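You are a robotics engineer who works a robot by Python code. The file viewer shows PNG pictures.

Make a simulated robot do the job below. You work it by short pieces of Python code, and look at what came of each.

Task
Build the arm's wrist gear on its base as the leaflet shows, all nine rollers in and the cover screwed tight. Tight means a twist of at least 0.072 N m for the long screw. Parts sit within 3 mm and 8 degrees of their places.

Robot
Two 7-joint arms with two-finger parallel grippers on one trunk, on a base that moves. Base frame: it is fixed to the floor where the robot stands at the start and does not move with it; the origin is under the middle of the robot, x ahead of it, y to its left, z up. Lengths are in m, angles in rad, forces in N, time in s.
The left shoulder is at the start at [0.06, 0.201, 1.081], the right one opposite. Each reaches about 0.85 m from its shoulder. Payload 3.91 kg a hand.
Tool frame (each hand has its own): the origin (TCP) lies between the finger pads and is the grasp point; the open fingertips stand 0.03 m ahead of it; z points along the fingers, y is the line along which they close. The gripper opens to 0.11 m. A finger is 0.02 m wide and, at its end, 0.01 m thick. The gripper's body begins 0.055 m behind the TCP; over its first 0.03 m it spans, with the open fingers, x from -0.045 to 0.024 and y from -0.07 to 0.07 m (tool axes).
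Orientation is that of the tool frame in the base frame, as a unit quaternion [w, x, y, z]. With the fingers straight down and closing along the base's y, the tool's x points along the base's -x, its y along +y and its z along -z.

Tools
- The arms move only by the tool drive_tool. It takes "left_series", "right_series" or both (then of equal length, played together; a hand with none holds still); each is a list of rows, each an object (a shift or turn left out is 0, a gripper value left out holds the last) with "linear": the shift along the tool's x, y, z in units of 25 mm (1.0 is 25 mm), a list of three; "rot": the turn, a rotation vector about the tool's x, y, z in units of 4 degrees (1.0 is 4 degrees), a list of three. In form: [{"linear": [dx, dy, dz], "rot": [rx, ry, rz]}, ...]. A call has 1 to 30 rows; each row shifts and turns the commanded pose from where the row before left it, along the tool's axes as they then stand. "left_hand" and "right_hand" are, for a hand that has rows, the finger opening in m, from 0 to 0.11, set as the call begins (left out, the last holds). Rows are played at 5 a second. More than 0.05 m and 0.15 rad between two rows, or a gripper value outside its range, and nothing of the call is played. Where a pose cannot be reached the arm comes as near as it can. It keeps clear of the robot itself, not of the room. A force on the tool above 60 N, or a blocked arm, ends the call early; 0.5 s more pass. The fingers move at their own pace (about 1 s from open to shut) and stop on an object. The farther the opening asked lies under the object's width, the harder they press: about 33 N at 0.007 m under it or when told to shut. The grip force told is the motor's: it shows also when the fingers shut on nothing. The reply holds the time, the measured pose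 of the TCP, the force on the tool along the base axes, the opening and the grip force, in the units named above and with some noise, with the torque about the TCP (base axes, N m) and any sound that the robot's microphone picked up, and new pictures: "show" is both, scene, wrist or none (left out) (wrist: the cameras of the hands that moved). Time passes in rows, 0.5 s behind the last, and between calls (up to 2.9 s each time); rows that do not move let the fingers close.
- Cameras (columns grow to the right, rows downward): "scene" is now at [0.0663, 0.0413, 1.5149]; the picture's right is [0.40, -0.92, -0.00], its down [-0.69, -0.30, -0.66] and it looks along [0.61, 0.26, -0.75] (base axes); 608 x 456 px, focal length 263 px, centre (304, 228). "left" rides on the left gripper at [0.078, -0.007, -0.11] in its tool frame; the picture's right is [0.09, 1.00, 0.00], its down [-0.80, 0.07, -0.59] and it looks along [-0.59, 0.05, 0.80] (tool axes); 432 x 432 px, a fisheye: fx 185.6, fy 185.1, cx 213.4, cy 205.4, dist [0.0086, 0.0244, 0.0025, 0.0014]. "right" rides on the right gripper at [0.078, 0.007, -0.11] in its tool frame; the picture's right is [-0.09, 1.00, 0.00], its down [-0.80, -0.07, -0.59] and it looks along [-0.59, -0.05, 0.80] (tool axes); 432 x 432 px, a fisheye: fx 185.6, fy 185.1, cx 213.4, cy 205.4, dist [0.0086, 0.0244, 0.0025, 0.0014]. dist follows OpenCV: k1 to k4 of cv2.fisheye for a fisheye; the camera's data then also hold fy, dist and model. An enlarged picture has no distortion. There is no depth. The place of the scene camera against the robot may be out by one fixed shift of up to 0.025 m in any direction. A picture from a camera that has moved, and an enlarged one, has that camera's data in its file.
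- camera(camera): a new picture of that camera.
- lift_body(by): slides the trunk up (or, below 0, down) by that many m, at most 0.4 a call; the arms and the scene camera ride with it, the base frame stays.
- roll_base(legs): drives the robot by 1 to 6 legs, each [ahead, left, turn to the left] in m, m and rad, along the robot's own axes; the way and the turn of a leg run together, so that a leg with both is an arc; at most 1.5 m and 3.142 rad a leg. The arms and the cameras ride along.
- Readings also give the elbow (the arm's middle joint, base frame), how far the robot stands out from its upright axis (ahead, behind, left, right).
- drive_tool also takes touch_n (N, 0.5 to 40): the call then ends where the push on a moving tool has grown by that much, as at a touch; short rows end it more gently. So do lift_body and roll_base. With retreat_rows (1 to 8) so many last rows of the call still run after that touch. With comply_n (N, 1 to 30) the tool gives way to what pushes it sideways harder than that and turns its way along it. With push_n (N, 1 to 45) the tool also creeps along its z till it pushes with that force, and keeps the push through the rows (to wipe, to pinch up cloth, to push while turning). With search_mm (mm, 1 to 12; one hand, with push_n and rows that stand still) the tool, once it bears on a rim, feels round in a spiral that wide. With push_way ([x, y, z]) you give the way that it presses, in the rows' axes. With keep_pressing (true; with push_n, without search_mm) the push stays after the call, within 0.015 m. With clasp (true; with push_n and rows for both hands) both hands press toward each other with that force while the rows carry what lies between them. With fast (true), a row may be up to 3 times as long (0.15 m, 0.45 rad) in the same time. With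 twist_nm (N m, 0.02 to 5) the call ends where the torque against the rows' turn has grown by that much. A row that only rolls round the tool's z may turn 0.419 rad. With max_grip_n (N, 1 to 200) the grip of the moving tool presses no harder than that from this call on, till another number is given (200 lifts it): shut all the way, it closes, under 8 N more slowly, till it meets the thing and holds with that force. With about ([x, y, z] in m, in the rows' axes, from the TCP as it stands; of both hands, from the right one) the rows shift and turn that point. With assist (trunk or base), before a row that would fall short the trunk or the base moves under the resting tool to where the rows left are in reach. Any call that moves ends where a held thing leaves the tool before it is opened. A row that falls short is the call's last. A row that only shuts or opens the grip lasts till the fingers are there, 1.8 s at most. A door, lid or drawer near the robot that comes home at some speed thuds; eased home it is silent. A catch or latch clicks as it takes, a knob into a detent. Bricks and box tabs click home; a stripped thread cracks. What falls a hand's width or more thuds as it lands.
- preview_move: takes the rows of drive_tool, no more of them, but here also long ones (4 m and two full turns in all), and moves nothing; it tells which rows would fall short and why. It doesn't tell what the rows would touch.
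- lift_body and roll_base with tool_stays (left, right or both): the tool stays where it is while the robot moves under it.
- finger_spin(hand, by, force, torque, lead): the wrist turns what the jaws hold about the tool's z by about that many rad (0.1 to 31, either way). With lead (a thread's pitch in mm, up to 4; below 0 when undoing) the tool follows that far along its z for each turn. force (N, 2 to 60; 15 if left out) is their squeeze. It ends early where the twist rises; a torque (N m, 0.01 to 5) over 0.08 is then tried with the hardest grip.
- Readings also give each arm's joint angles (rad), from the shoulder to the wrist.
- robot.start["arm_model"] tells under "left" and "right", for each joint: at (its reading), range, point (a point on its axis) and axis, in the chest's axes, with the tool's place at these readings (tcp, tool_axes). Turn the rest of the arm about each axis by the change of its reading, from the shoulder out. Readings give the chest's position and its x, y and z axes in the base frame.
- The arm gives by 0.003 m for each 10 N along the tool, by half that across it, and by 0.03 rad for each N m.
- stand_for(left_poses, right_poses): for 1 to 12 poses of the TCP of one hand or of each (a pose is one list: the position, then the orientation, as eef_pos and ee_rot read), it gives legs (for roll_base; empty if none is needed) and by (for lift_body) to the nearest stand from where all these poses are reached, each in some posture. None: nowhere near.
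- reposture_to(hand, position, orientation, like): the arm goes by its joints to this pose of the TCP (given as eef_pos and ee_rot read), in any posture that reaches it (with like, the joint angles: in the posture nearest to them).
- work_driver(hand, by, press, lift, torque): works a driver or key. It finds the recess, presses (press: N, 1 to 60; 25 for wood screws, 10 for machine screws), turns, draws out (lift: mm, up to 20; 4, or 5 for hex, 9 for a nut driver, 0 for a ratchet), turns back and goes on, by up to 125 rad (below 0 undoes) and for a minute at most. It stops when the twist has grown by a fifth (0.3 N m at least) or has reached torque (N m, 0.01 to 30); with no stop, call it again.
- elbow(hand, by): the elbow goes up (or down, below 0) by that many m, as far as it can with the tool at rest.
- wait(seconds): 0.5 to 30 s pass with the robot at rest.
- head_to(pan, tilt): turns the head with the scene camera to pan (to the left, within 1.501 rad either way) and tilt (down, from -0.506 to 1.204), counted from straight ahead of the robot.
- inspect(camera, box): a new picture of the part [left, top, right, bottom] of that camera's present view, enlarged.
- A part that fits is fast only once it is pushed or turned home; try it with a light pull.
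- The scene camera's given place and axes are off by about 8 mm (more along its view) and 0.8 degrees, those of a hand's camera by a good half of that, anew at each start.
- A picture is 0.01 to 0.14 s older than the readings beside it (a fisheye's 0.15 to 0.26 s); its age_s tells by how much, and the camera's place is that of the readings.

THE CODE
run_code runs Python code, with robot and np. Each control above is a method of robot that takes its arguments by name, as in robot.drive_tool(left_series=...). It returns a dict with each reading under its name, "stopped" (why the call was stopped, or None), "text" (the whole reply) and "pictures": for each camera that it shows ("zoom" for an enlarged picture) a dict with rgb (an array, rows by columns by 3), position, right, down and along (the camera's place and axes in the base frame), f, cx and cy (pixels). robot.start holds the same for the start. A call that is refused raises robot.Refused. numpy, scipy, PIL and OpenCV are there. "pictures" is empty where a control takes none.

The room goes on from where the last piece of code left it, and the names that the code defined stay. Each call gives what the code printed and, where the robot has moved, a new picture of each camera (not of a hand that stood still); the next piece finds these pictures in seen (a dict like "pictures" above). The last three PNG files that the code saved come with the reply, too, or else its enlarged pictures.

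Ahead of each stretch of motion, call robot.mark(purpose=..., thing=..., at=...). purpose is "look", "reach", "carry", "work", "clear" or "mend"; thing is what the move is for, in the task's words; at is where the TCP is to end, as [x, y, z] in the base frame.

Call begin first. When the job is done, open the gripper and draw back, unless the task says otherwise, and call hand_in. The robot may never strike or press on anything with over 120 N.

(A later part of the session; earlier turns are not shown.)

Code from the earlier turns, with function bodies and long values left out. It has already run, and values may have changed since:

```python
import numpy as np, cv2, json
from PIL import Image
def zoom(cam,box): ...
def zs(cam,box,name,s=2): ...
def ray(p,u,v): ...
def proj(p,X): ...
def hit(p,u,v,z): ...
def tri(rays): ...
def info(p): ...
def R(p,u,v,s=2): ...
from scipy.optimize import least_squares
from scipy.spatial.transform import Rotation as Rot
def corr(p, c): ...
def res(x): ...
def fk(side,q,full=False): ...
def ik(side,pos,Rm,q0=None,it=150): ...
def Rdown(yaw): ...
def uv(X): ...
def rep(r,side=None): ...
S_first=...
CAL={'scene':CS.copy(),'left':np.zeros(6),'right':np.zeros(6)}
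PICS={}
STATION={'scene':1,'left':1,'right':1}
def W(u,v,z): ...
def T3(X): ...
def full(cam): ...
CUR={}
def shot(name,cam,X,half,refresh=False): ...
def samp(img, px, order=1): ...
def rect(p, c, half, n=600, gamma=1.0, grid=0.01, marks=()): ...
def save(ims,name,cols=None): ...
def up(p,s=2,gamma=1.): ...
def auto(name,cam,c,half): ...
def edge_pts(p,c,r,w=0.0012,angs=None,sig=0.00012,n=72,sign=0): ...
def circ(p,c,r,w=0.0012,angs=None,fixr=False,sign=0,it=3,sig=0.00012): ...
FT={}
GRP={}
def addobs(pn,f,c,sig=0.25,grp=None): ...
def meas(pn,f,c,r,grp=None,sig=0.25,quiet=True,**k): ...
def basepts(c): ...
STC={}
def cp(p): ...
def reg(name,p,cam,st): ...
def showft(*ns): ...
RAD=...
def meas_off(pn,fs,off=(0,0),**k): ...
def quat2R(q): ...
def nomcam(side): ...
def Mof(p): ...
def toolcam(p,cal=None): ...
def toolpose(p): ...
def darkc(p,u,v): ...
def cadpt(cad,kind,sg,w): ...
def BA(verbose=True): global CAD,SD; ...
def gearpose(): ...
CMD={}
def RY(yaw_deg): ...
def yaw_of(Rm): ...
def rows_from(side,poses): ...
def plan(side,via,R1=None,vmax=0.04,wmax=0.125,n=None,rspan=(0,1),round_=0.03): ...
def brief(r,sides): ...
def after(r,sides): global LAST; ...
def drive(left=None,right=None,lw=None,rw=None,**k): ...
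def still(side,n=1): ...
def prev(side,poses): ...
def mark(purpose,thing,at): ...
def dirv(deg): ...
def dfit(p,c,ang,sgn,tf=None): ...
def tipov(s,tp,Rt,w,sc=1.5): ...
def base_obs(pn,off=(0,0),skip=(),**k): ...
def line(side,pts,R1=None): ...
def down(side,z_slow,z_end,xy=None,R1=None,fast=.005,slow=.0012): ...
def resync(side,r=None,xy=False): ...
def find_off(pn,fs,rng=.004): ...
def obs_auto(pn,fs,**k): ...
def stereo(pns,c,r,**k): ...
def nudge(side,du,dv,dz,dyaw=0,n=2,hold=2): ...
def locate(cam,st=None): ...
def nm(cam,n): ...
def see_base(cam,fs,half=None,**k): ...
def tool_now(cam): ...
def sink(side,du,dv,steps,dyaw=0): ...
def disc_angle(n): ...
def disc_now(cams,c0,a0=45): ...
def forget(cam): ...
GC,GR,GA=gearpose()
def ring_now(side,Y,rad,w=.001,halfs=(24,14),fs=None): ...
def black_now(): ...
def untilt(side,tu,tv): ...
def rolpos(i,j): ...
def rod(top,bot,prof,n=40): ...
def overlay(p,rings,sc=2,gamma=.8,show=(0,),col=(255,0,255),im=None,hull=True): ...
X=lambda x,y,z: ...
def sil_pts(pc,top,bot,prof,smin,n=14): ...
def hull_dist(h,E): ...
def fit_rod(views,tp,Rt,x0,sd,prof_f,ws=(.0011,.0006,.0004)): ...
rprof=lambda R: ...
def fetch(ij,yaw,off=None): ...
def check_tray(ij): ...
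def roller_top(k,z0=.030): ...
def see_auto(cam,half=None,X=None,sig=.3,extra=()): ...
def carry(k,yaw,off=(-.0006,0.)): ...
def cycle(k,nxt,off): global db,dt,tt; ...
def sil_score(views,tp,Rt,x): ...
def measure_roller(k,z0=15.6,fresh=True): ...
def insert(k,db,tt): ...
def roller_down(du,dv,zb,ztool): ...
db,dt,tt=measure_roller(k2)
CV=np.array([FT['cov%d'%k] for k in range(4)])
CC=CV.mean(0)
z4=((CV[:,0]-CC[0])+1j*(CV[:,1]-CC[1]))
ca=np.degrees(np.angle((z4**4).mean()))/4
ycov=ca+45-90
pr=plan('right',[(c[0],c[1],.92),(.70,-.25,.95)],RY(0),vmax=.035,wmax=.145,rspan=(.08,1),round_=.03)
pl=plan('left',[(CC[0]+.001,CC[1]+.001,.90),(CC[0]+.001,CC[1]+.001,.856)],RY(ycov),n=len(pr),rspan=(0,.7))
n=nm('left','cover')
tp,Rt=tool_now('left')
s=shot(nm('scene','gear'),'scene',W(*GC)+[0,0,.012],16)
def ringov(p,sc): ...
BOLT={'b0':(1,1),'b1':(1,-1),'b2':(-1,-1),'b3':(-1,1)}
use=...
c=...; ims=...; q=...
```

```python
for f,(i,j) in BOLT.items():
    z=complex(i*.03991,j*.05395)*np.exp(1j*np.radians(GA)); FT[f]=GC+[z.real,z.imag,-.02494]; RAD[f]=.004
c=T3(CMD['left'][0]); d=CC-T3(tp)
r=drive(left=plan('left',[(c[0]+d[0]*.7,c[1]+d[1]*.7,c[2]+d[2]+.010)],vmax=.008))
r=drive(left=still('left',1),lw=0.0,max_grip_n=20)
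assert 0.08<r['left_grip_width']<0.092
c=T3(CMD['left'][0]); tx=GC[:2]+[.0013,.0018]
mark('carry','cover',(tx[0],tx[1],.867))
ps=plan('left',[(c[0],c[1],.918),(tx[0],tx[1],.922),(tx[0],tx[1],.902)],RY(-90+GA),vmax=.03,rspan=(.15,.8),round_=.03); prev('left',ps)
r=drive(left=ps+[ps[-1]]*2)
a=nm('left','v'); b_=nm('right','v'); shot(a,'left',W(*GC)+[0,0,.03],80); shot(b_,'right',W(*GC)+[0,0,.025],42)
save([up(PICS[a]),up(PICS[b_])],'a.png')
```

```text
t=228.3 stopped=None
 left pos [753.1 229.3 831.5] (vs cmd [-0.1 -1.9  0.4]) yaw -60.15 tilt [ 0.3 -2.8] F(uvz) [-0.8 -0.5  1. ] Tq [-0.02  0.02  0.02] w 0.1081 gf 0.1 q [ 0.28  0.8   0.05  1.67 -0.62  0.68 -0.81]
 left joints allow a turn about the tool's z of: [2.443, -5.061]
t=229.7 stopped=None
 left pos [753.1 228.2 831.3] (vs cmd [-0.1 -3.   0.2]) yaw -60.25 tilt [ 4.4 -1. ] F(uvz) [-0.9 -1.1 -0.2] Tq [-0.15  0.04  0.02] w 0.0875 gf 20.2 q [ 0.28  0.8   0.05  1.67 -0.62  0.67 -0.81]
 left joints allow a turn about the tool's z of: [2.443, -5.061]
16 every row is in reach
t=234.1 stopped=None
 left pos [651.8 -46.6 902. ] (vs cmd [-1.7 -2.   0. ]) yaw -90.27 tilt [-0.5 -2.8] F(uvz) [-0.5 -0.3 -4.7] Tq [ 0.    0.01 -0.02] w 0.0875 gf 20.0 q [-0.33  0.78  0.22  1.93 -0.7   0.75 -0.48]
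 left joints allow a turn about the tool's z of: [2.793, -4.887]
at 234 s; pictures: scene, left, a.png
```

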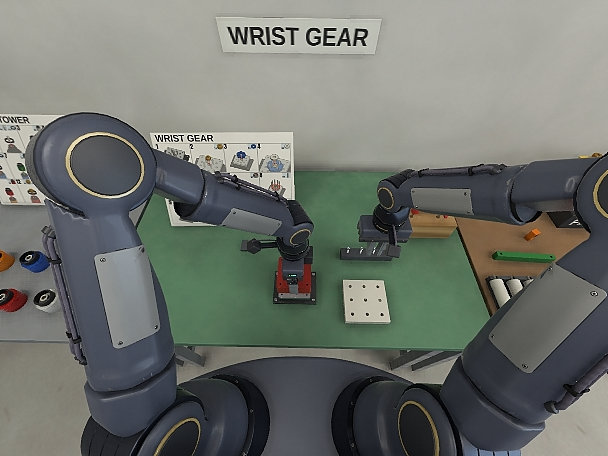

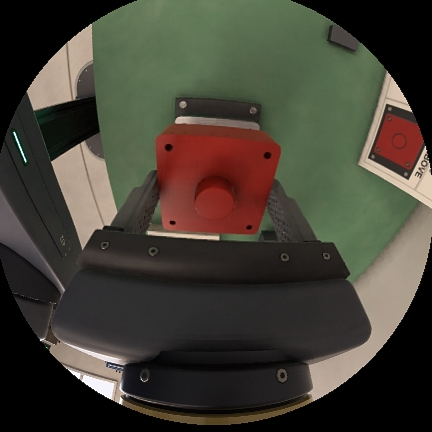

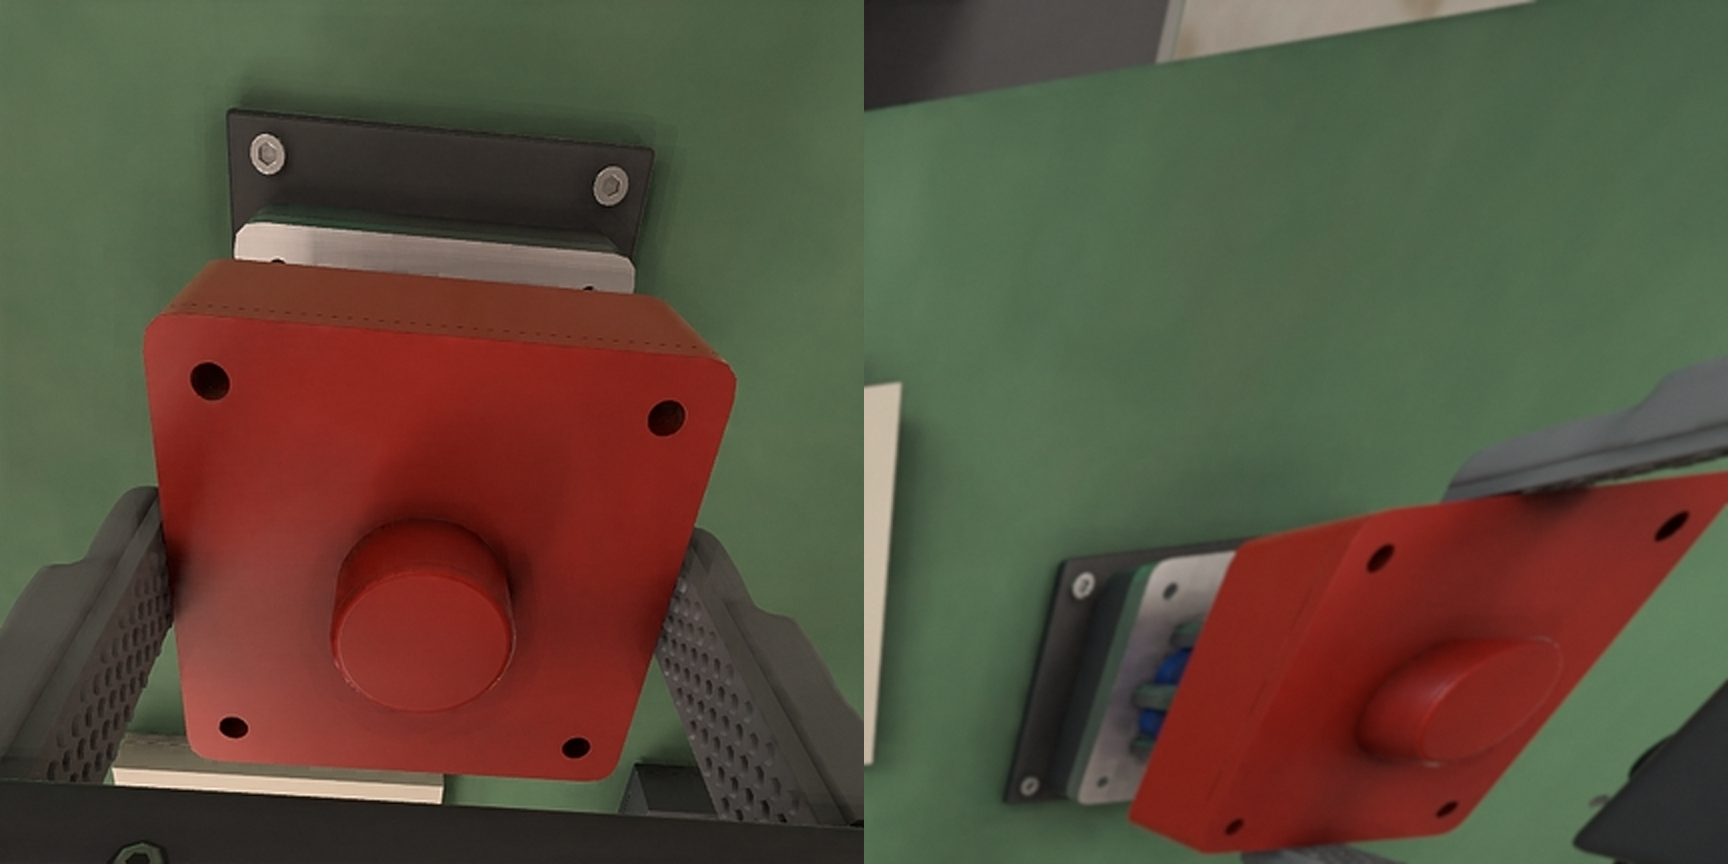

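```python
CSQ=np.array([[1,1],[1,-1],[-1,-1],[-1,1]])*.03449
def cover_pts(x):
    P=np.c_[CSQ,np.zeros(4)]; return GC+x[:3]*1e-3+Rot.from_rotvec(x[3:]*1e-3).apply(Rot.from_euler('z',np.radians(GA)).apply(P))
def grab(cam,name,c,r,sign,half=.007,w=.0022):
    """zoomed circle fit; returns pixel observation or None"""
    n=nm(cam,name); 
    try:
        if cam not in CUR: CUR[cam]=full(cam)
        shot(n,cam,W(*c),9 if cam=='scene' else 14); p=PICS[n]
        FT['_t']=np.array(c); RAD['_t']=r; off=find_off(n,['_t'],w)
        c2,rr,e=circ(p,np.array(c)+[*off,0],r,w=.0007,sign=sign)
        ee=edge_pts(p,c2,rr,.0004,sign=sign); fr=np.mean(np.abs(np.hypot(ee[:,0]-c2[0],ee[:,1]-c2[1])-rr)<.00015)*len(ee)/72
        if fr>.7 and abs(rr-r)<.0003: return n,proj(cp(p),W(*c2))
    except Exception as ex: pass
    return None
def cover_now(x0,fixed,holes,show=True):
    ob=[]
    for cam,fs in fixed.items():
        for f in fs:
            g=grab(cam,f,FT[f],RAD[f],-1 if f[0]=='b' else 1)
            if g: ob.append((cam,g[0],g[1],f))
    P=cover_pts(np.array(x0,float))
    for cam,ks in holes.items():
        for k in ks:
            g=grab(cam,'k%d'%k,P[k],.00272,1)
            if g: ob.append((cam,g[0],g[1],k))
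    cams=sorted({o[0] for o in ob}); print([(o[0][0],o[3]) for o in ob])
    base={o[1]:corr(PICS[o[1]],CAL[o[0]]) for o in ob}
    def f(x):
        P=cover_pts(x[:6]); r=[]
        for cam,n,px,t in ob:
            i=cams.index(cam); q=corr(base[n],x[6+6*i:12+6*i]*1e-3); X=W(*(FT[t] if isinstance(t,str) else P[t]))
            k=q['f']/np.linalg.norm(X-q['position']); r+=list((proj(q,X)-px)/k*1e3/(.04 if cam=='left' else .07))
        for i,cam in enumerate(cams): s=x[6+6*i:12+6*i]; r+=list(s[:3]/(.5 if cam=='scene' else 1.2))+list(s[3:]/(.6 if cam=='scene' else 2.))
        return np.array(r+list(x[3:5]/10))
    s=least_squares(f,np.r_[x0,np.zeros(6*len(cams))],loss='soft_l1',f_scale=2,x_scale=1.,diff_step=None); x=s.x
    sd=np.sqrt(np.diag(np.linalg.inv(s.jac.T@s.jac)))
    for i,cam in enumerate(cams): STC[(cam,STATION[cam])]=x[6+6*i:12+6*i]*1e-3
    print('cover - base: u,v,z (mm), tilt_u, tilt_v, turn (mrad)',x[:6].round(2),'+-',sd[:6].round(2),'rms',np.sqrt(np.mean(s.fun[:2*len(ob)]**2)).round(2))
    return x[:6]
tp,Rt=tool_now('left'); c0=(T3(tp+Rt@np.array([0,0,.010]))-GC)*1e3; print(c0)
FIX={'left':['b0','b3'],'right':['b1','b2','c1','c2'],'scene':['b0','b1','b2','b3']}; HOL={'left':[0,1,2,3],'right':[0,1,2,3],'scene':[2,3]}
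xc=cover_now(np.r_[c0,0,0,0],FIX,HOL)
```

```text
[-1.14167489 -1.77559597 73.38643903]
[('l', 'b0'), ('l', 'b3'), ('r', 'b1'), ('r', 'b2'), ('r', 'c1'), ('r', 'c2'), ('s', 'b1'), ('s', 'b2'), ('s', 'b3'), ('l', 0), ('l', 1), ('l', 2), ('l', 3), ('r', 0), ('r', 1), ('r', 2), ('r', 3), ('s', 2), ('s', 3)]
cover - base: u,v,z (mm), tilt_u, tilt_v, turn (mrad) [-0.38 -0.13 71.77  0.    2.51 -2.5 ] +- [0.05 0.06 0.06 1.16 0.72 0.46] rms 0.66
at 234 s; pictures: 615_zoom.png, 616_zoom.png, 617_zoom.png
```

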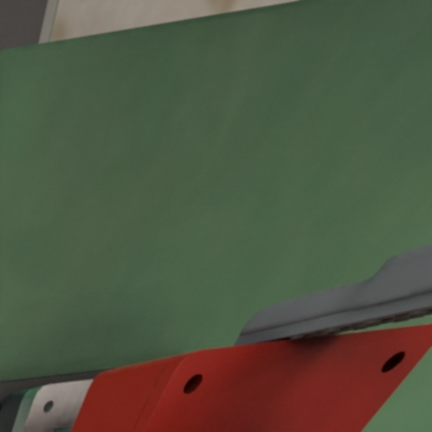

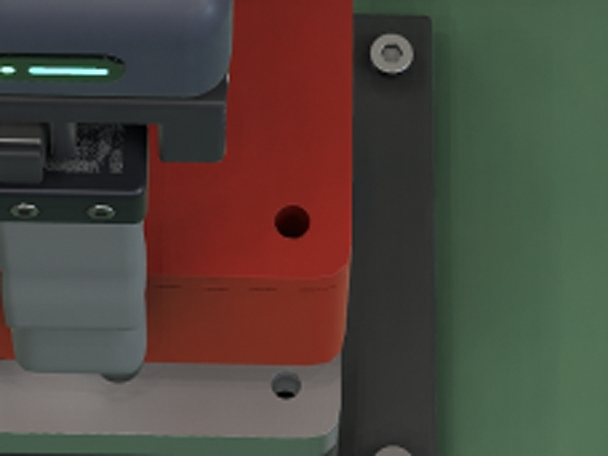

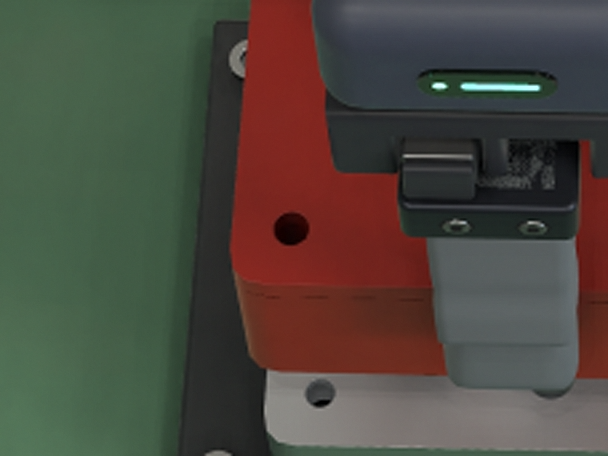

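```python
r=drive(left=sink('left',.0002,.0001,[(2,2),(7,1.4),(24.8,3.2)],.12)+[],touch_n=4) 
if r['stopped']: resync('left')
else: r=after(robot.wait(seconds=.5),['left'])
FIX={'left':['b0','b3'],'right':['b1','b2'],'scene':['b0','b1','b2','b3']}
tp,Rt=tool_now('left'); c0=np.r_[xc[:2],(T3(tp)[2]-GC[2])*1e3-11]; print(c0)
xc=cover_now(np.r_[c0,0,0,0],FIX,HOL)
b_=nm('right','v'); shot(b_,'right',W(*GC)+[0,0,.012],30); s=nm('scene','v'); shot(s,'scene',W(*GC)+[0,0,.01],22)
save([up(PICS[b_],1.6),up(PICS[s],1.5)],'a.png')
```

```text
t=237.2 stopped=None
 left pos [652.1 -45.9 867.1] (vs cmd [-1.7 -1.3 -1.1]) yaw -90.28 tilt [-3.3 -2.3] F(uvz) [ 0.4  0.3 -4.3] Tq [0.   0.   0.01] w 0.0875 gf 20.6 q [-0.34  0.86  0.17  1.93 -0.76  0.67 -0.45]
 left joints allow a turn about the tool's z of: [2.793, -5.061]
t=237.7 stopped=None
 left pos [651.9 -46.  867.5] (vs cmd [-1.8 -1.5 -0.7]) yaw -90.27 tilt [-0.5 -2.8] F(uvz) [-0.9 -0.2 -3.9] Tq [ 0.01 -0.    0.01] w 0.0875 gf 20.1 q [-0.34  0.86  0.17  1.94 -0.76  0.67 -0.45]
[-0.3764496  -0.13286396 39.26707026]
[('l', 'b0'), ('l', 'b3'), ('r', 'b1'), ('r', 'b2'), ('s', 'b0'), ('s', 'b1'), ('s', 'b2'), ('s', 'b3'), ('l', 0), ('l', 1), ('l', 2), ('l', 3), ('r', 0), ('r', 1), ('r', 2), ('r', 3)]
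cover - base: u,v,z (mm), tilt_u, tilt_v, turn (mrad) [ 0.6   0.98 38.64  2.53  3.51 -2.54] +- [0.08 0.06 0.07 1.54 1.18 0.51] rms 0.83
at 238 s; pictures: scene, left, a.png
```

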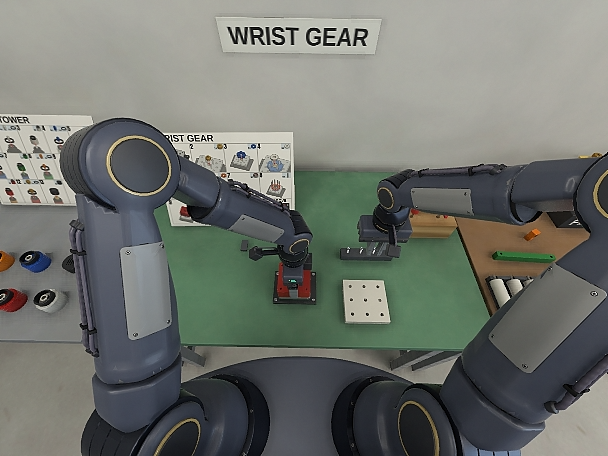

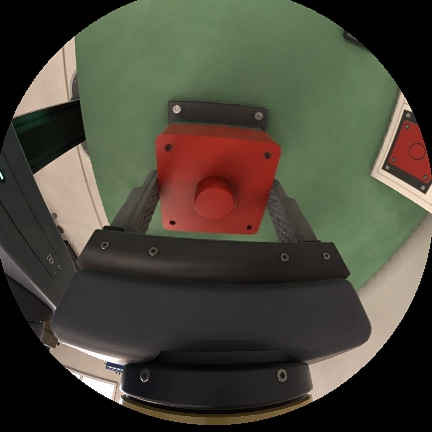

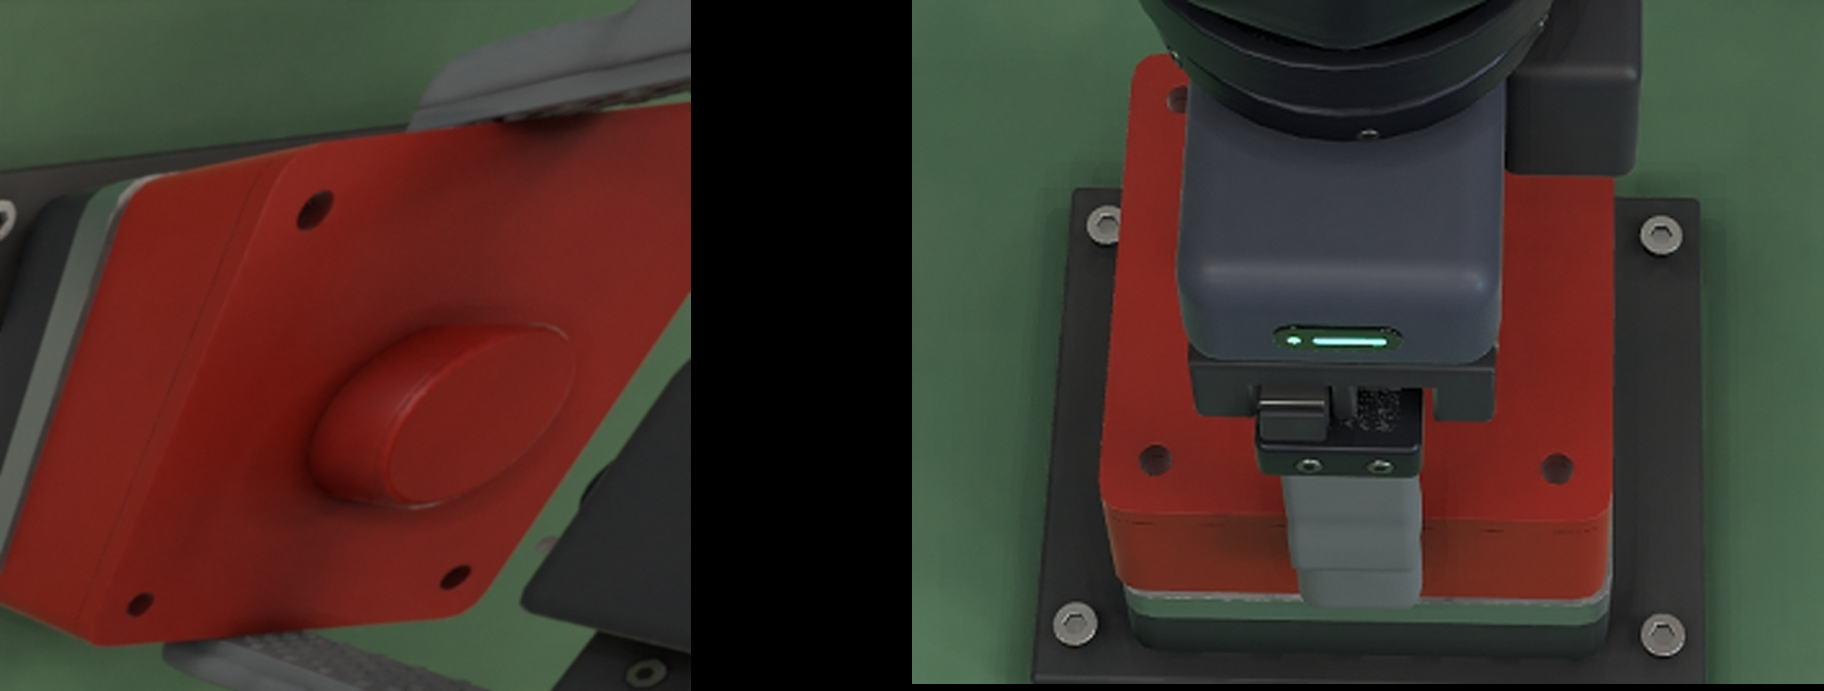

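```python
r=drive(left=nudge('left',-.0004,-.0005,-.0014,.12))
xc=cover_now(np.r_[0,0,37.2,0,0,0],FIX,HOL)
```

```text
t=238.6 stopped=None
 left pos [652.5 -46.6 866.8] (vs cmd [-0.8 -1.5 -0. ]) yaw -90.27 tilt [-0.5 -2.8] F(uvz) [ 0.6  0.5 -3.2] Tq [ 0.01 -0.    0.04] w 0.0875 gf 20.2 q [-0.34  0.86  0.17  1.93 -0.76  0.66 -0.44]
 left joints allow a turn about the tool's z of: [2.793, -5.061]
[('l', 'b0'), ('l', 'b3'), ('r', 'b1'), ('r', 'b2'), ('s', 'b0'), ('s', 'b1'), ('s', 'b2'), ('s', 'b3'), ('l', 0), ('l', 1), ('l', 2), ('l', 3), ('r', 0), ('r', 1), ('r', 2), ('r', 3)]
cover - base: u,v,z (mm), tilt_u, tilt_v, turn (mrad) [ 0.43  0.37 37.32  0.95  1.94 -2.02] +- [0.08 0.06 0.07 1.46 1.2  0.5 ] rms 0.77
at 239 s; pictures: scene, 663_zoom.png, 664_zoom.png, 665_zoom.png
```

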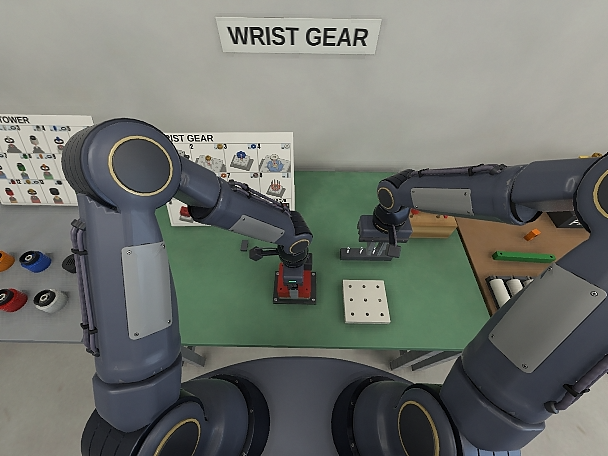

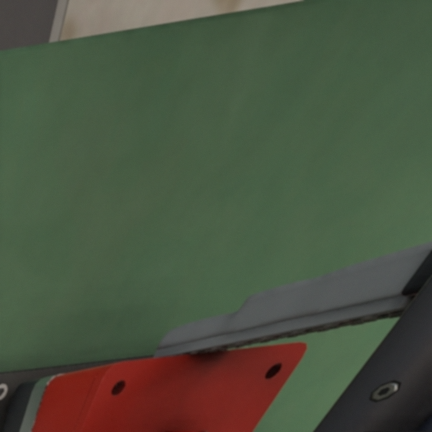

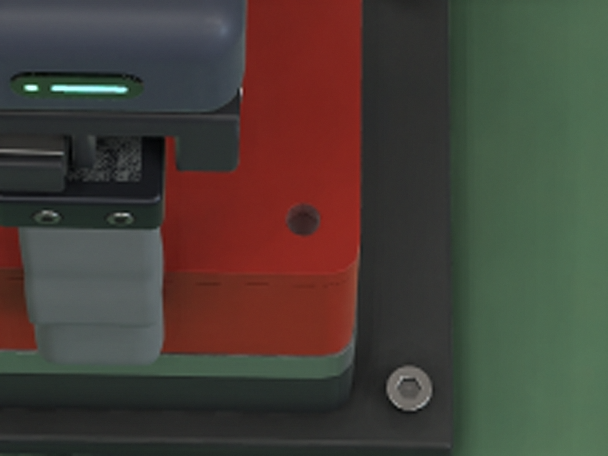

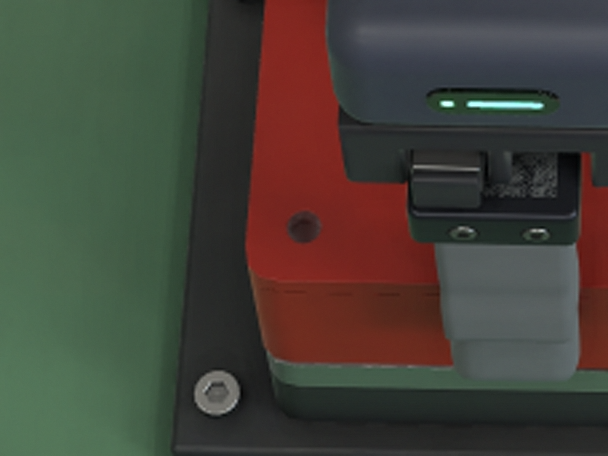

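```python
ps=sink('left',-.0004,-.0003,[(.01,1),(.01,1),(2.4,.8)],.05)
r=drive(left=ps+[ps[-1]]*2)
xc=cover_now(np.r_[0,0,36.5,0,0,0],FIX,HOL)
```

```text
t=240.5 stopped=None
 left pos [651.5 -46.3 867.2] (vs cmd [-1.4 -0.9  2.8]) yaw -89.86 tilt [-0.5 -2.8] F(uvz) [-1.1  0.2  3.3] Tq [-0.07 -0.27  0.06] w 0.0875 gf 20.7 q [-0.33  0.86  0.18  1.94 -0.78  0.67 -0.42]
 left joints allow a turn about the tool's z of: [2.793, -5.061]
[('l', 'b0'), ('l', 'b3'), ('r', 'b1'), ('r', 'b2'), ('s', 'b0'), ('s', 'b1'), ('s', 'b2'), ('s', 'b3'), ('l', 0), ('l', 1), ('l', 2), ('l', 3), ('r', 0), ('r', 1), ('r', 2), ('r', 3), ('s', 2)]
cover - base: u,v,z (mm), tilt_u, tilt_v, turn (mrad) [-0.32 -0.15 36.93  1.28  0.67 -1.17] +- [0.06 0.05 0.08 1.45 1.02 0.51] rms 1.08
at 240 s; pictures: scene, 686_zoom.png, 687_zoom.png, 688_zoom.png
```

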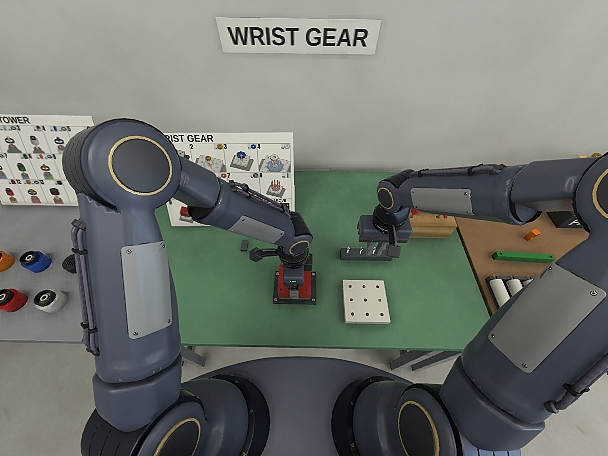

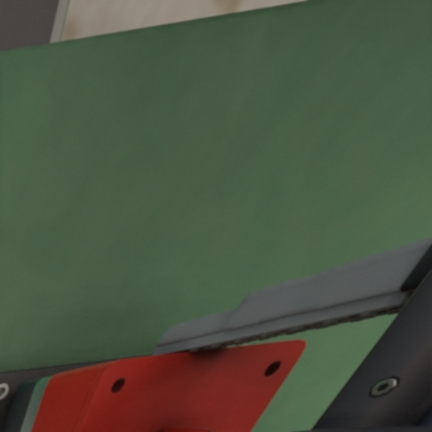

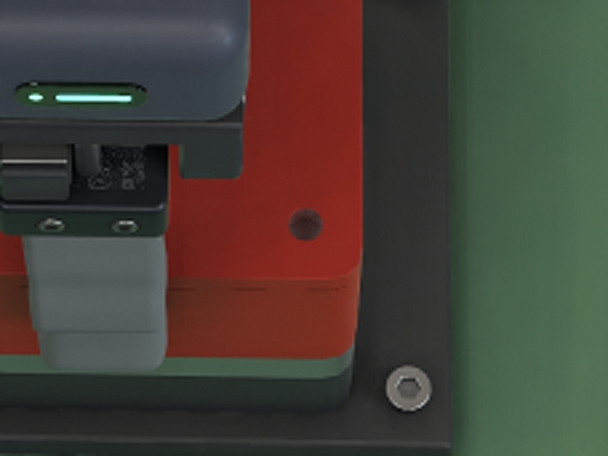

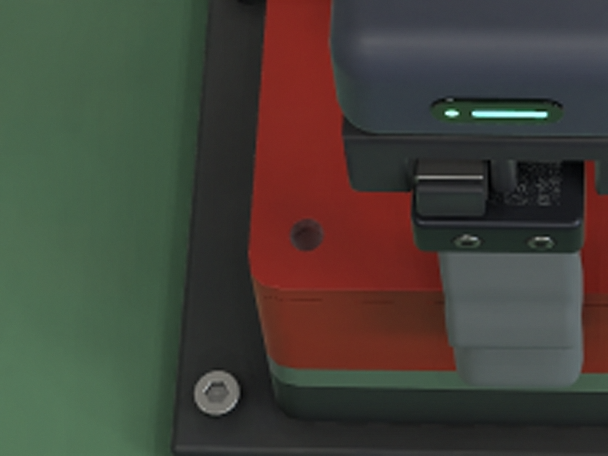

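```python
ims=[]
for k in range(4):
    c=np.array([.7622,-.2063-.04*k,.832])
    a=shot(nm('right','scr%d'%k),'right',W(*c)-[0,0,.008],14); b=shot(nm('scene','scr%d'%k),'scene',W(*c)-[0,0,.008],8)
    ims+=[rect(p,c,.012,400,grid=.005) for p in(a,b,PICS['R1_screws'])]
save(ims,'a.png',3)
save([up(PICS[nm('right','scr0')],1.6),up(PICS[nm('scene','scr0')],1.5)],'b.png')
```

```text
at 240 s; pictures: a.png, b.png
```

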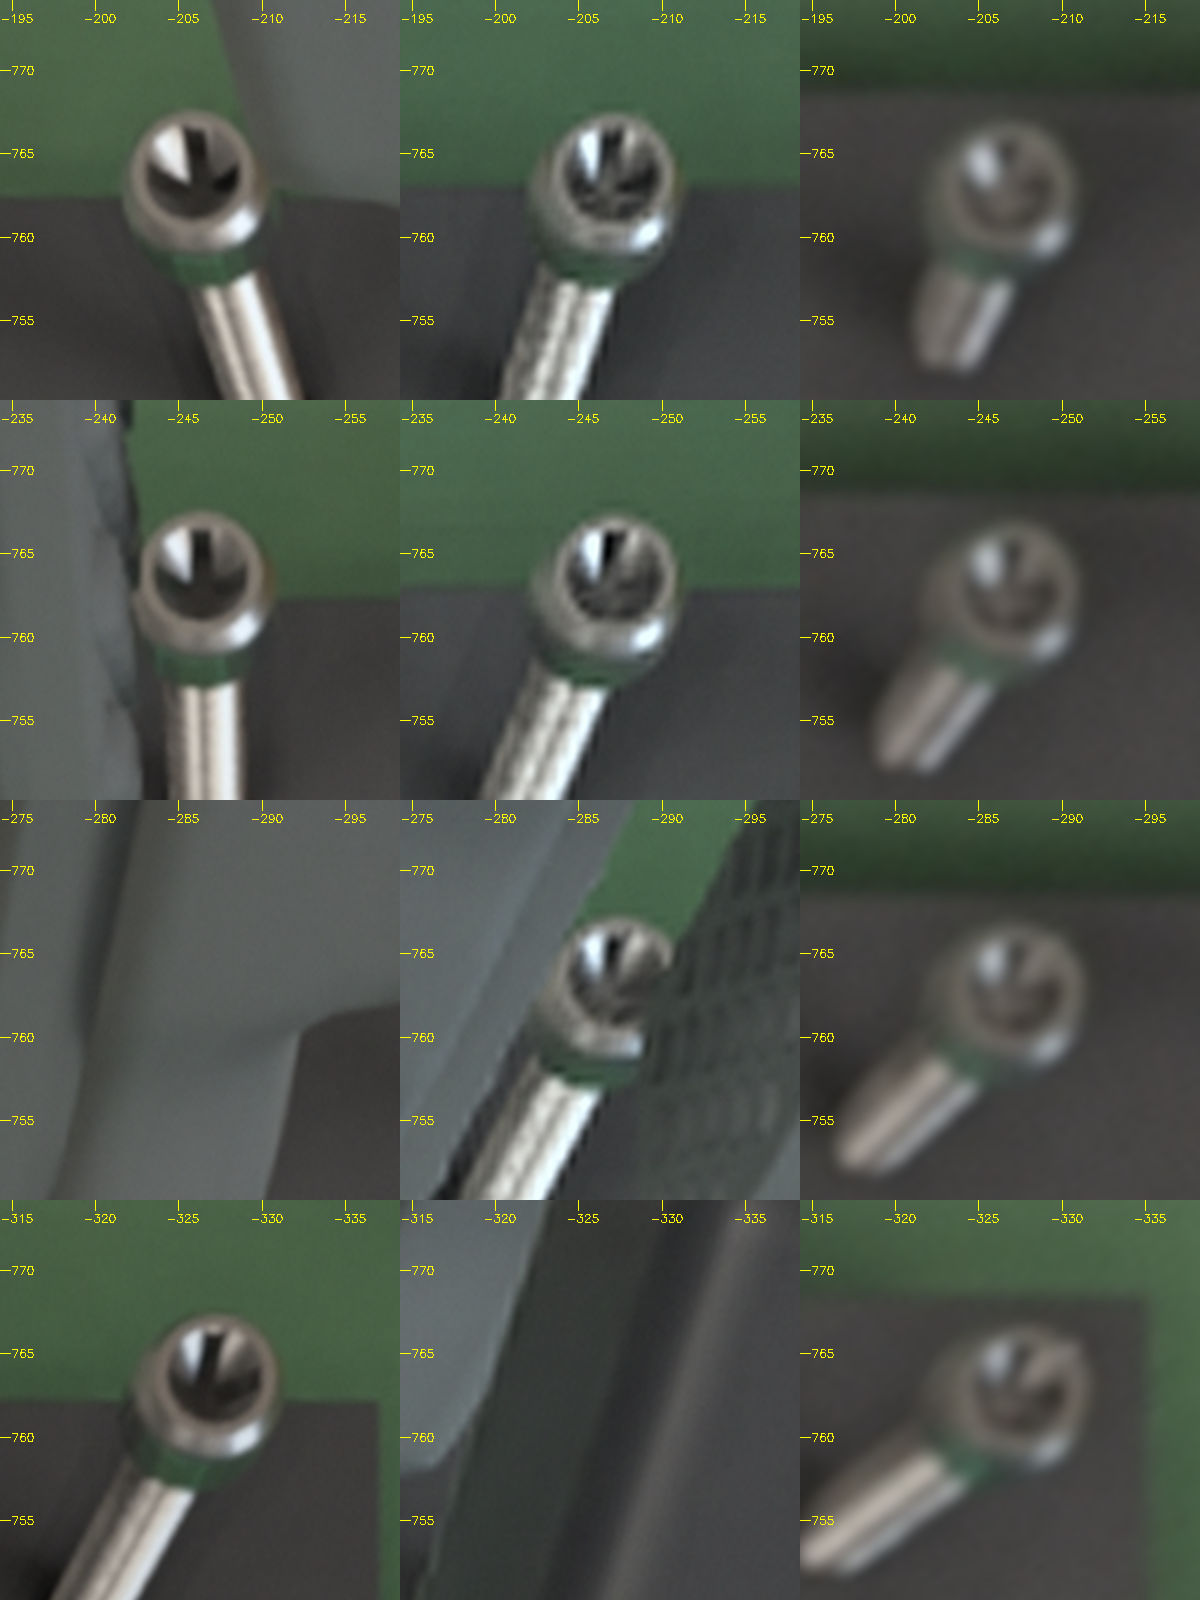

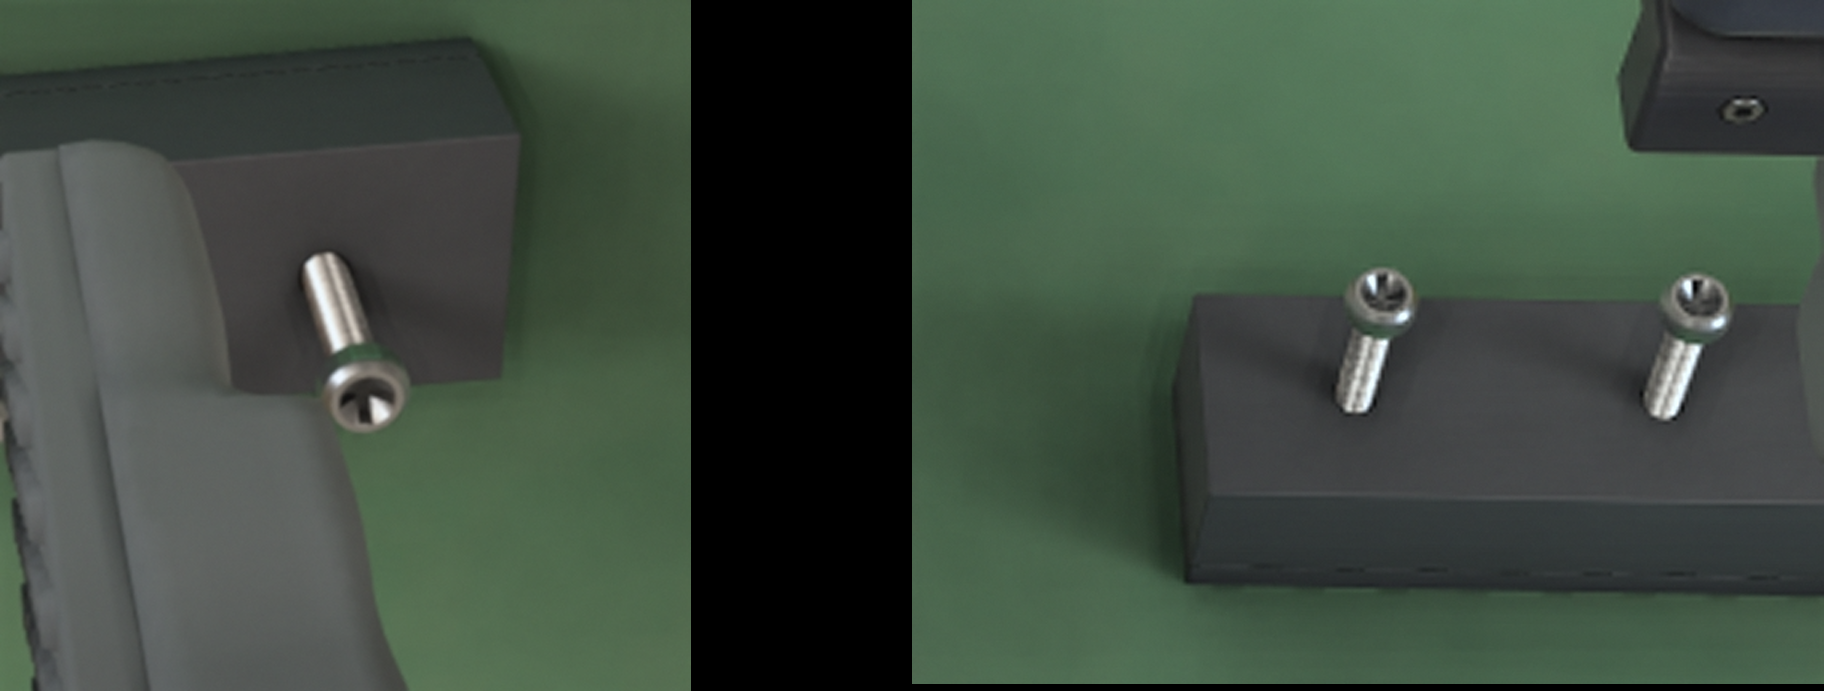

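```python
def scrpos(k): return np.array([.7620,-.2064-.04*k,.8349])
c=T3(CMD['left'][0]); S0_=scrpos(0)
mark('clear','cover',(.735,.19,.96))
r=drive(left=still('left',1),lw=0.099)
mark('reach','screw',(S0_[0],S0_[1],.854))
pl=plan('left',[(c[0],c[1],.935),(.735,.19,.96)],RY(-15),vmax=.035,rspan=(.2,1),round_=.03)
OFFS=np.array([-.0006,-.001,-.003]); h=S0_+[0,0,.033]-OFFS
pr=plan('right',[(h[0]-.003,h[1]-.002,.90),h],RY(0),n=len(pl))
prev('right',pr);prev('left',pl)
r=drive(right=pr+[pr[-1]]*2,left=pl+[pl[-1]]*2,rw=0.016)
xc=cover_now(np.r_[0,0,36.9,0,0,0],{'left':['b0','b3'],'right':['b1','b2'],'scene':['b0','b1','b2','b3']},{'left':[0,1,2,3],'right':[1,2,3],'scene':[0,1,2,3]})
tp,Rt=tool_now('right'); print('tool',T3(tp)*1e3,'cmd',T3(CMD['right'][0])*1e3)
ims=[]
for k in range(3):
    p=shot(nm('right','scr%d'%k),'right',W(*scrpos(k))-[0,0,.004],16); ims.append(rect(p,scrpos(k),.01,450,grid=.005,marks=[(*scrpos(k)[:2],.0028),(*scrpos(k)[:2],.0043)]))
save(ims+[up(PICS[nm('right','scr0')],1)],'a.png')
```

```text
t=241.7 stopped=None
 left pos [651.2 -46.3 867.2] (vs cmd [-1.7 -0.9  2.8]) yaw -89.70 tilt [ 1.2 -1.6] F(uvz) [ 0.4 -0.3  0.4] Tq [-0.01 -0.02  0.03] w 0.0988 gf 0.1 q [-0.33  0.86  0.18  1.94 -0.78  0.67 -0.42]
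 left joints allow a turn about the tool's z of: [2.793, -5.061]
16 every row is in reach
16 every row is in reach
t=245.8 stopped=None
 left pos [734.7 189.9 960.8] (vs cmd [-0.3 -0.1  0.8]) yaw -15.18 tilt [ 1.9 -0.6] F(uvz) [-0.6 -1.1  0.3] Tq [ 0.    0.01 -0.02] w 0.0988 gf 0.0 q [ 0.01  0.51 -0.06  1.74 -0.41  0.91 -0.07]
 right pos [ 762.  -206.5  869. ] (vs cmd [-0.6 -1.1 -1.9]) yaw -0.07 tilt [6.9 4.9] F(uvz) [ 0.6 -0.1  0.2] Tq [-0.02 -0.02  0.01] w 0.0155 gf 0.0 q [-0.07  0.84  0.08  1.68 -0.61  0.75  0.61]
 left joints allow a turn about the tool's z of: [3.316, -4.189]
 right joints allow a turn about the tool's z of: [3.665, -4.014]
[('l', 'b0'), ('l', 'b3'), ('r', 'b1'), ('r', 'b2'), ('s', 'b0'), ('s', 'b1'), ('s', 'b2'), ('s', 'b3'), ('l', 0), ('l', 1), ('l', 2), ('l', 3), ('r', 1), ('s', 0), ('s', 1), ('s', 2), ('s', 3)]
cover - base: u,v,z (mm), tilt_u, tilt_v, turn (mrad) [-0.67  0.11 36.85 -3.19 -1.76  5.4 ] +- [0.04 0.04 0.07 1.59 1.01 0.67] rms 0.93
tool [ 761.66021232 -206.86279146  868.61232795] cmd [ 762.6 -205.4  870.9]
at 246 s; pictures: scene, right, left, a.png
```

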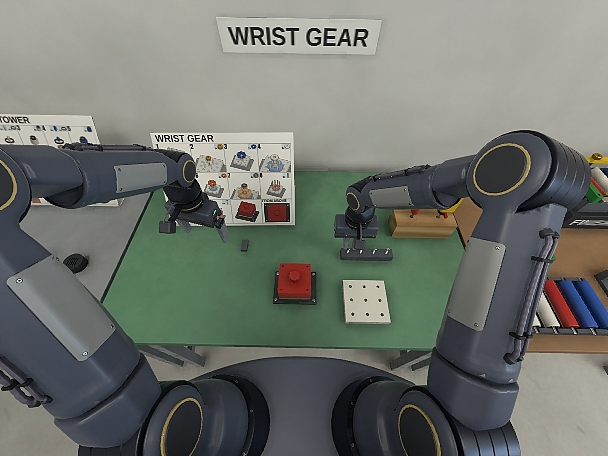

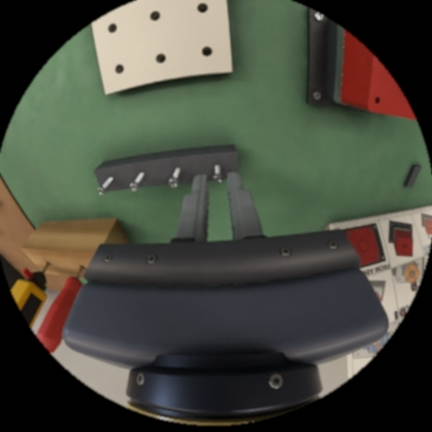

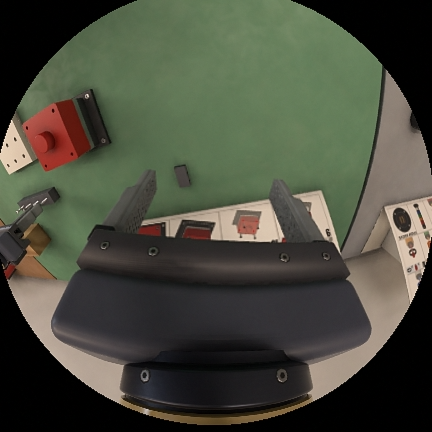

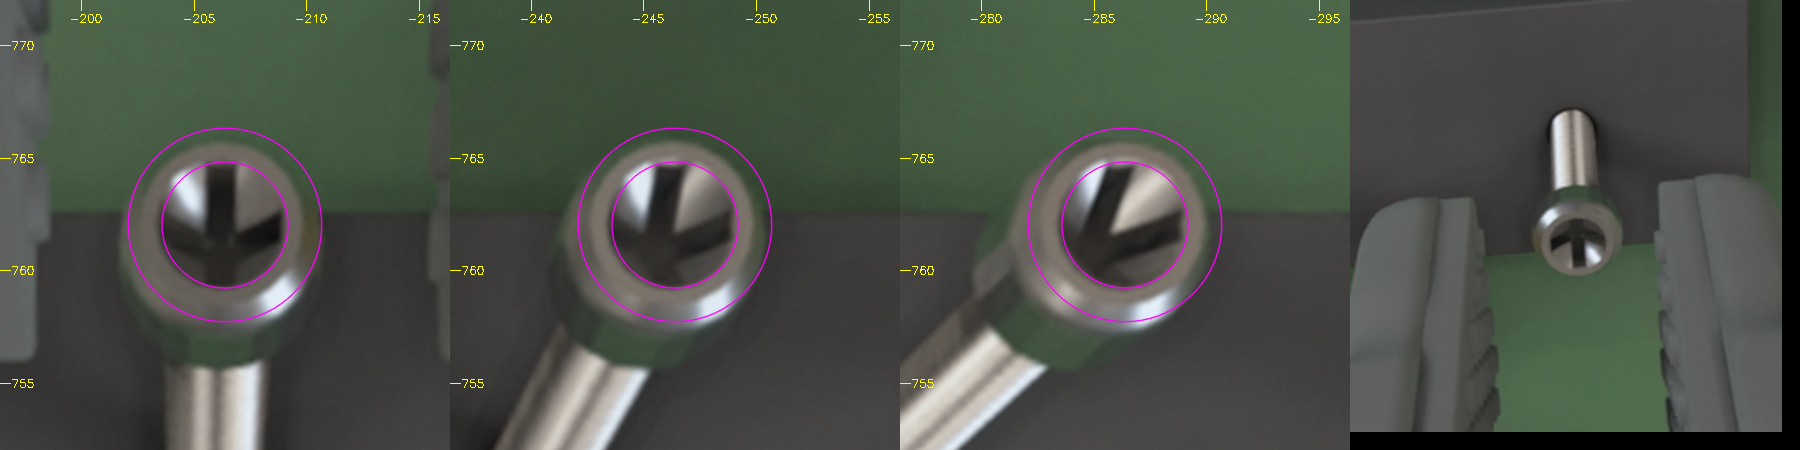

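```python
a=full('scene'); b=full('right'); c=full('left')
Image.fromarray(a['rgb']).resize((1216,912),Image.BICUBIC).save('a.png')
Image.fromarray(np.hstack([c['rgb'],b['rgb']])).resize((1728,864),Image.BICUBIC).save('b.png')
```

```text
at 246 s; pictures: a.png, b.png
```

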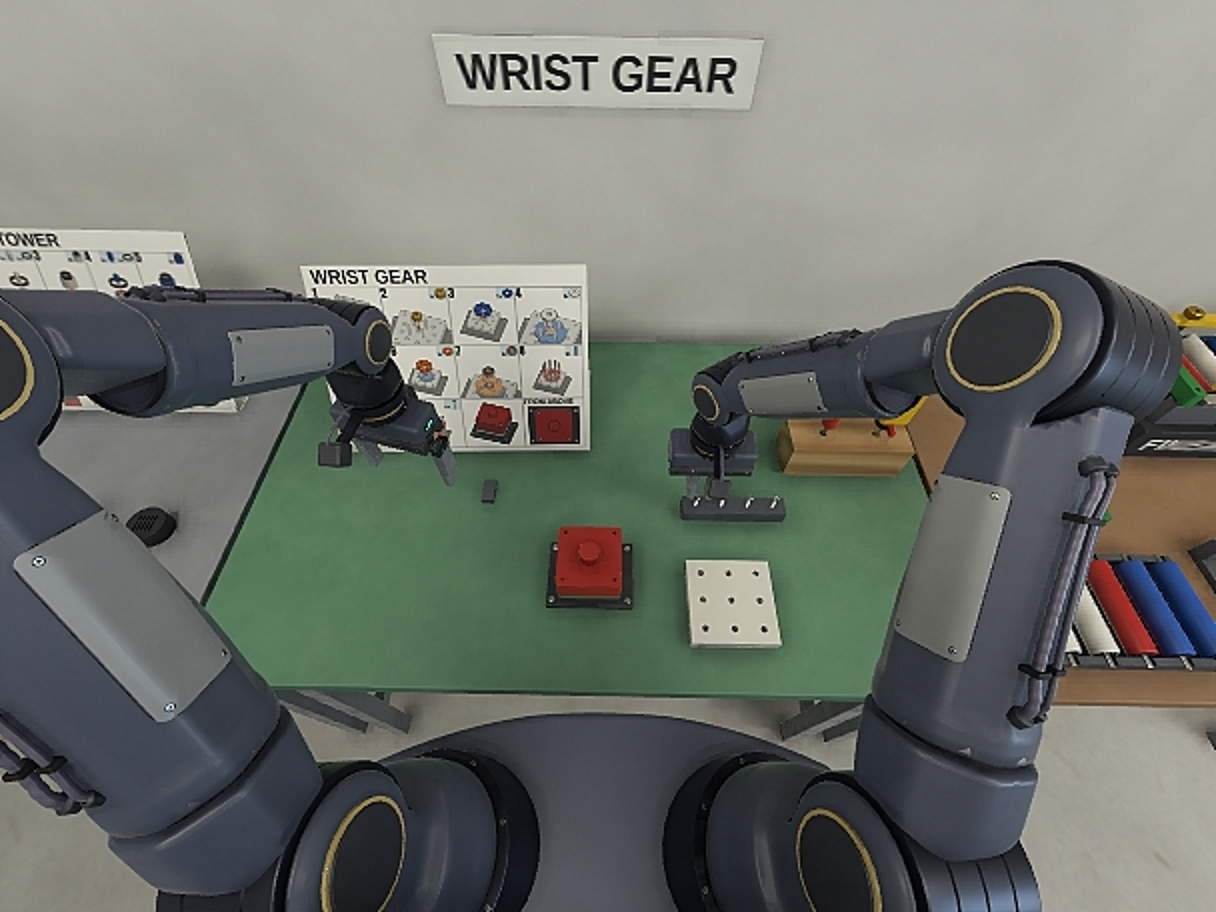

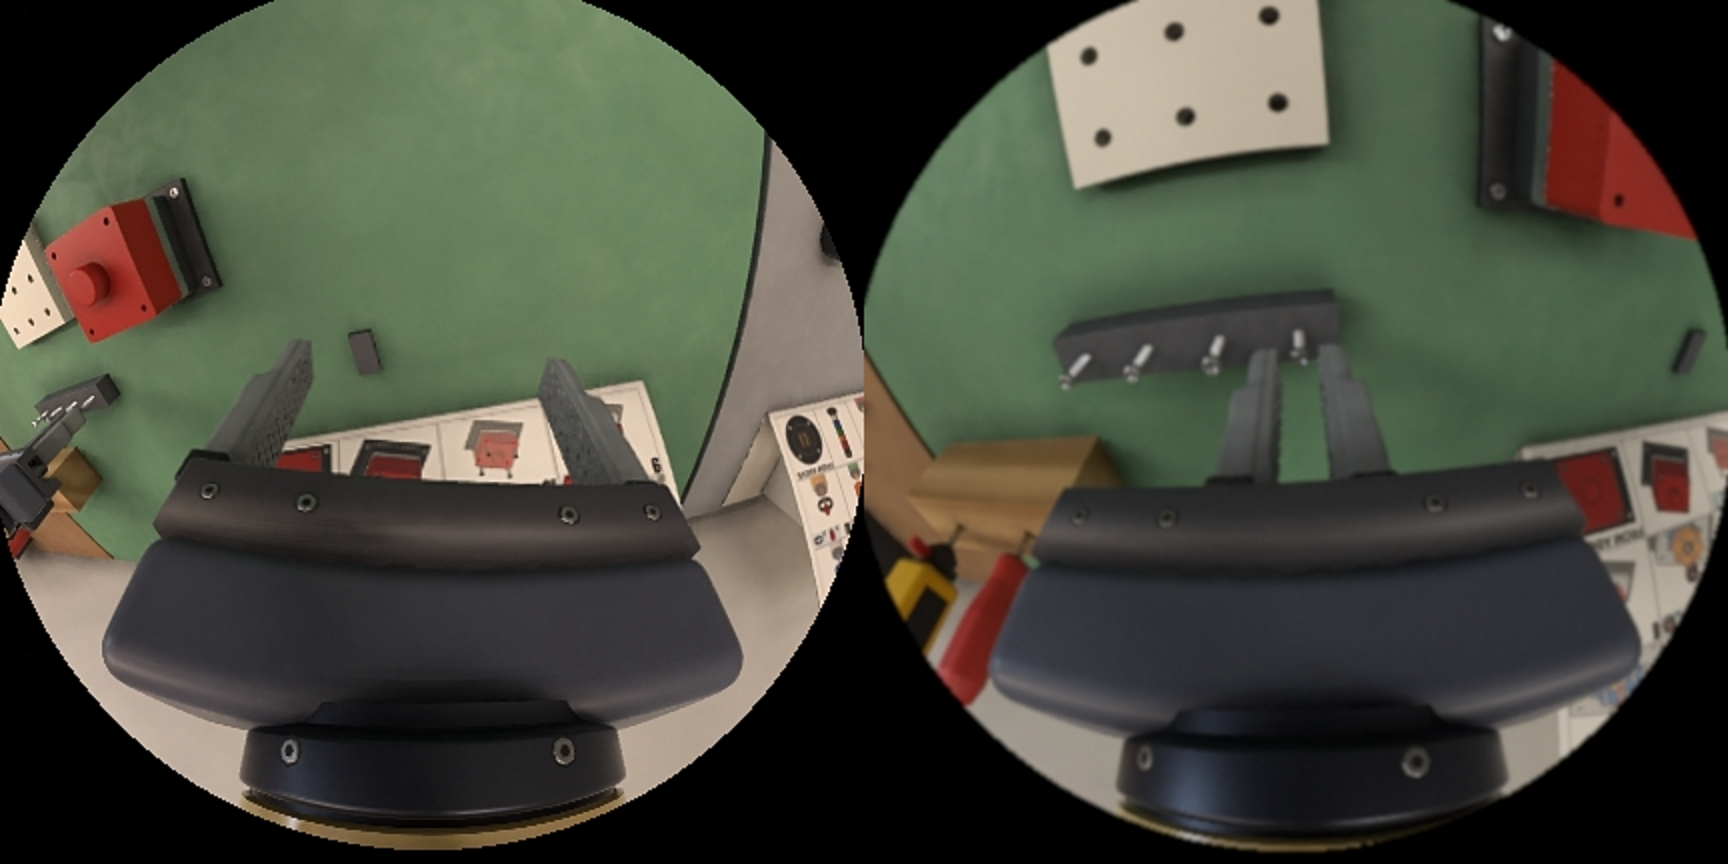

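```python
zs('scene',[195,165,300,230],'a.png',2)
zs('left',[130,205,320,260],'b.png',2)
zs('right',[85,150,245,210],'c.png',2)
print(CMD['right'][0],T3(CMD['right'][0]))
```

```text
[0.78725739 0.0630375  0.8709    ] [ 0.7626 -0.2054  0.8709]
at 246 s; pictures: a.png, b.png, c.png
```

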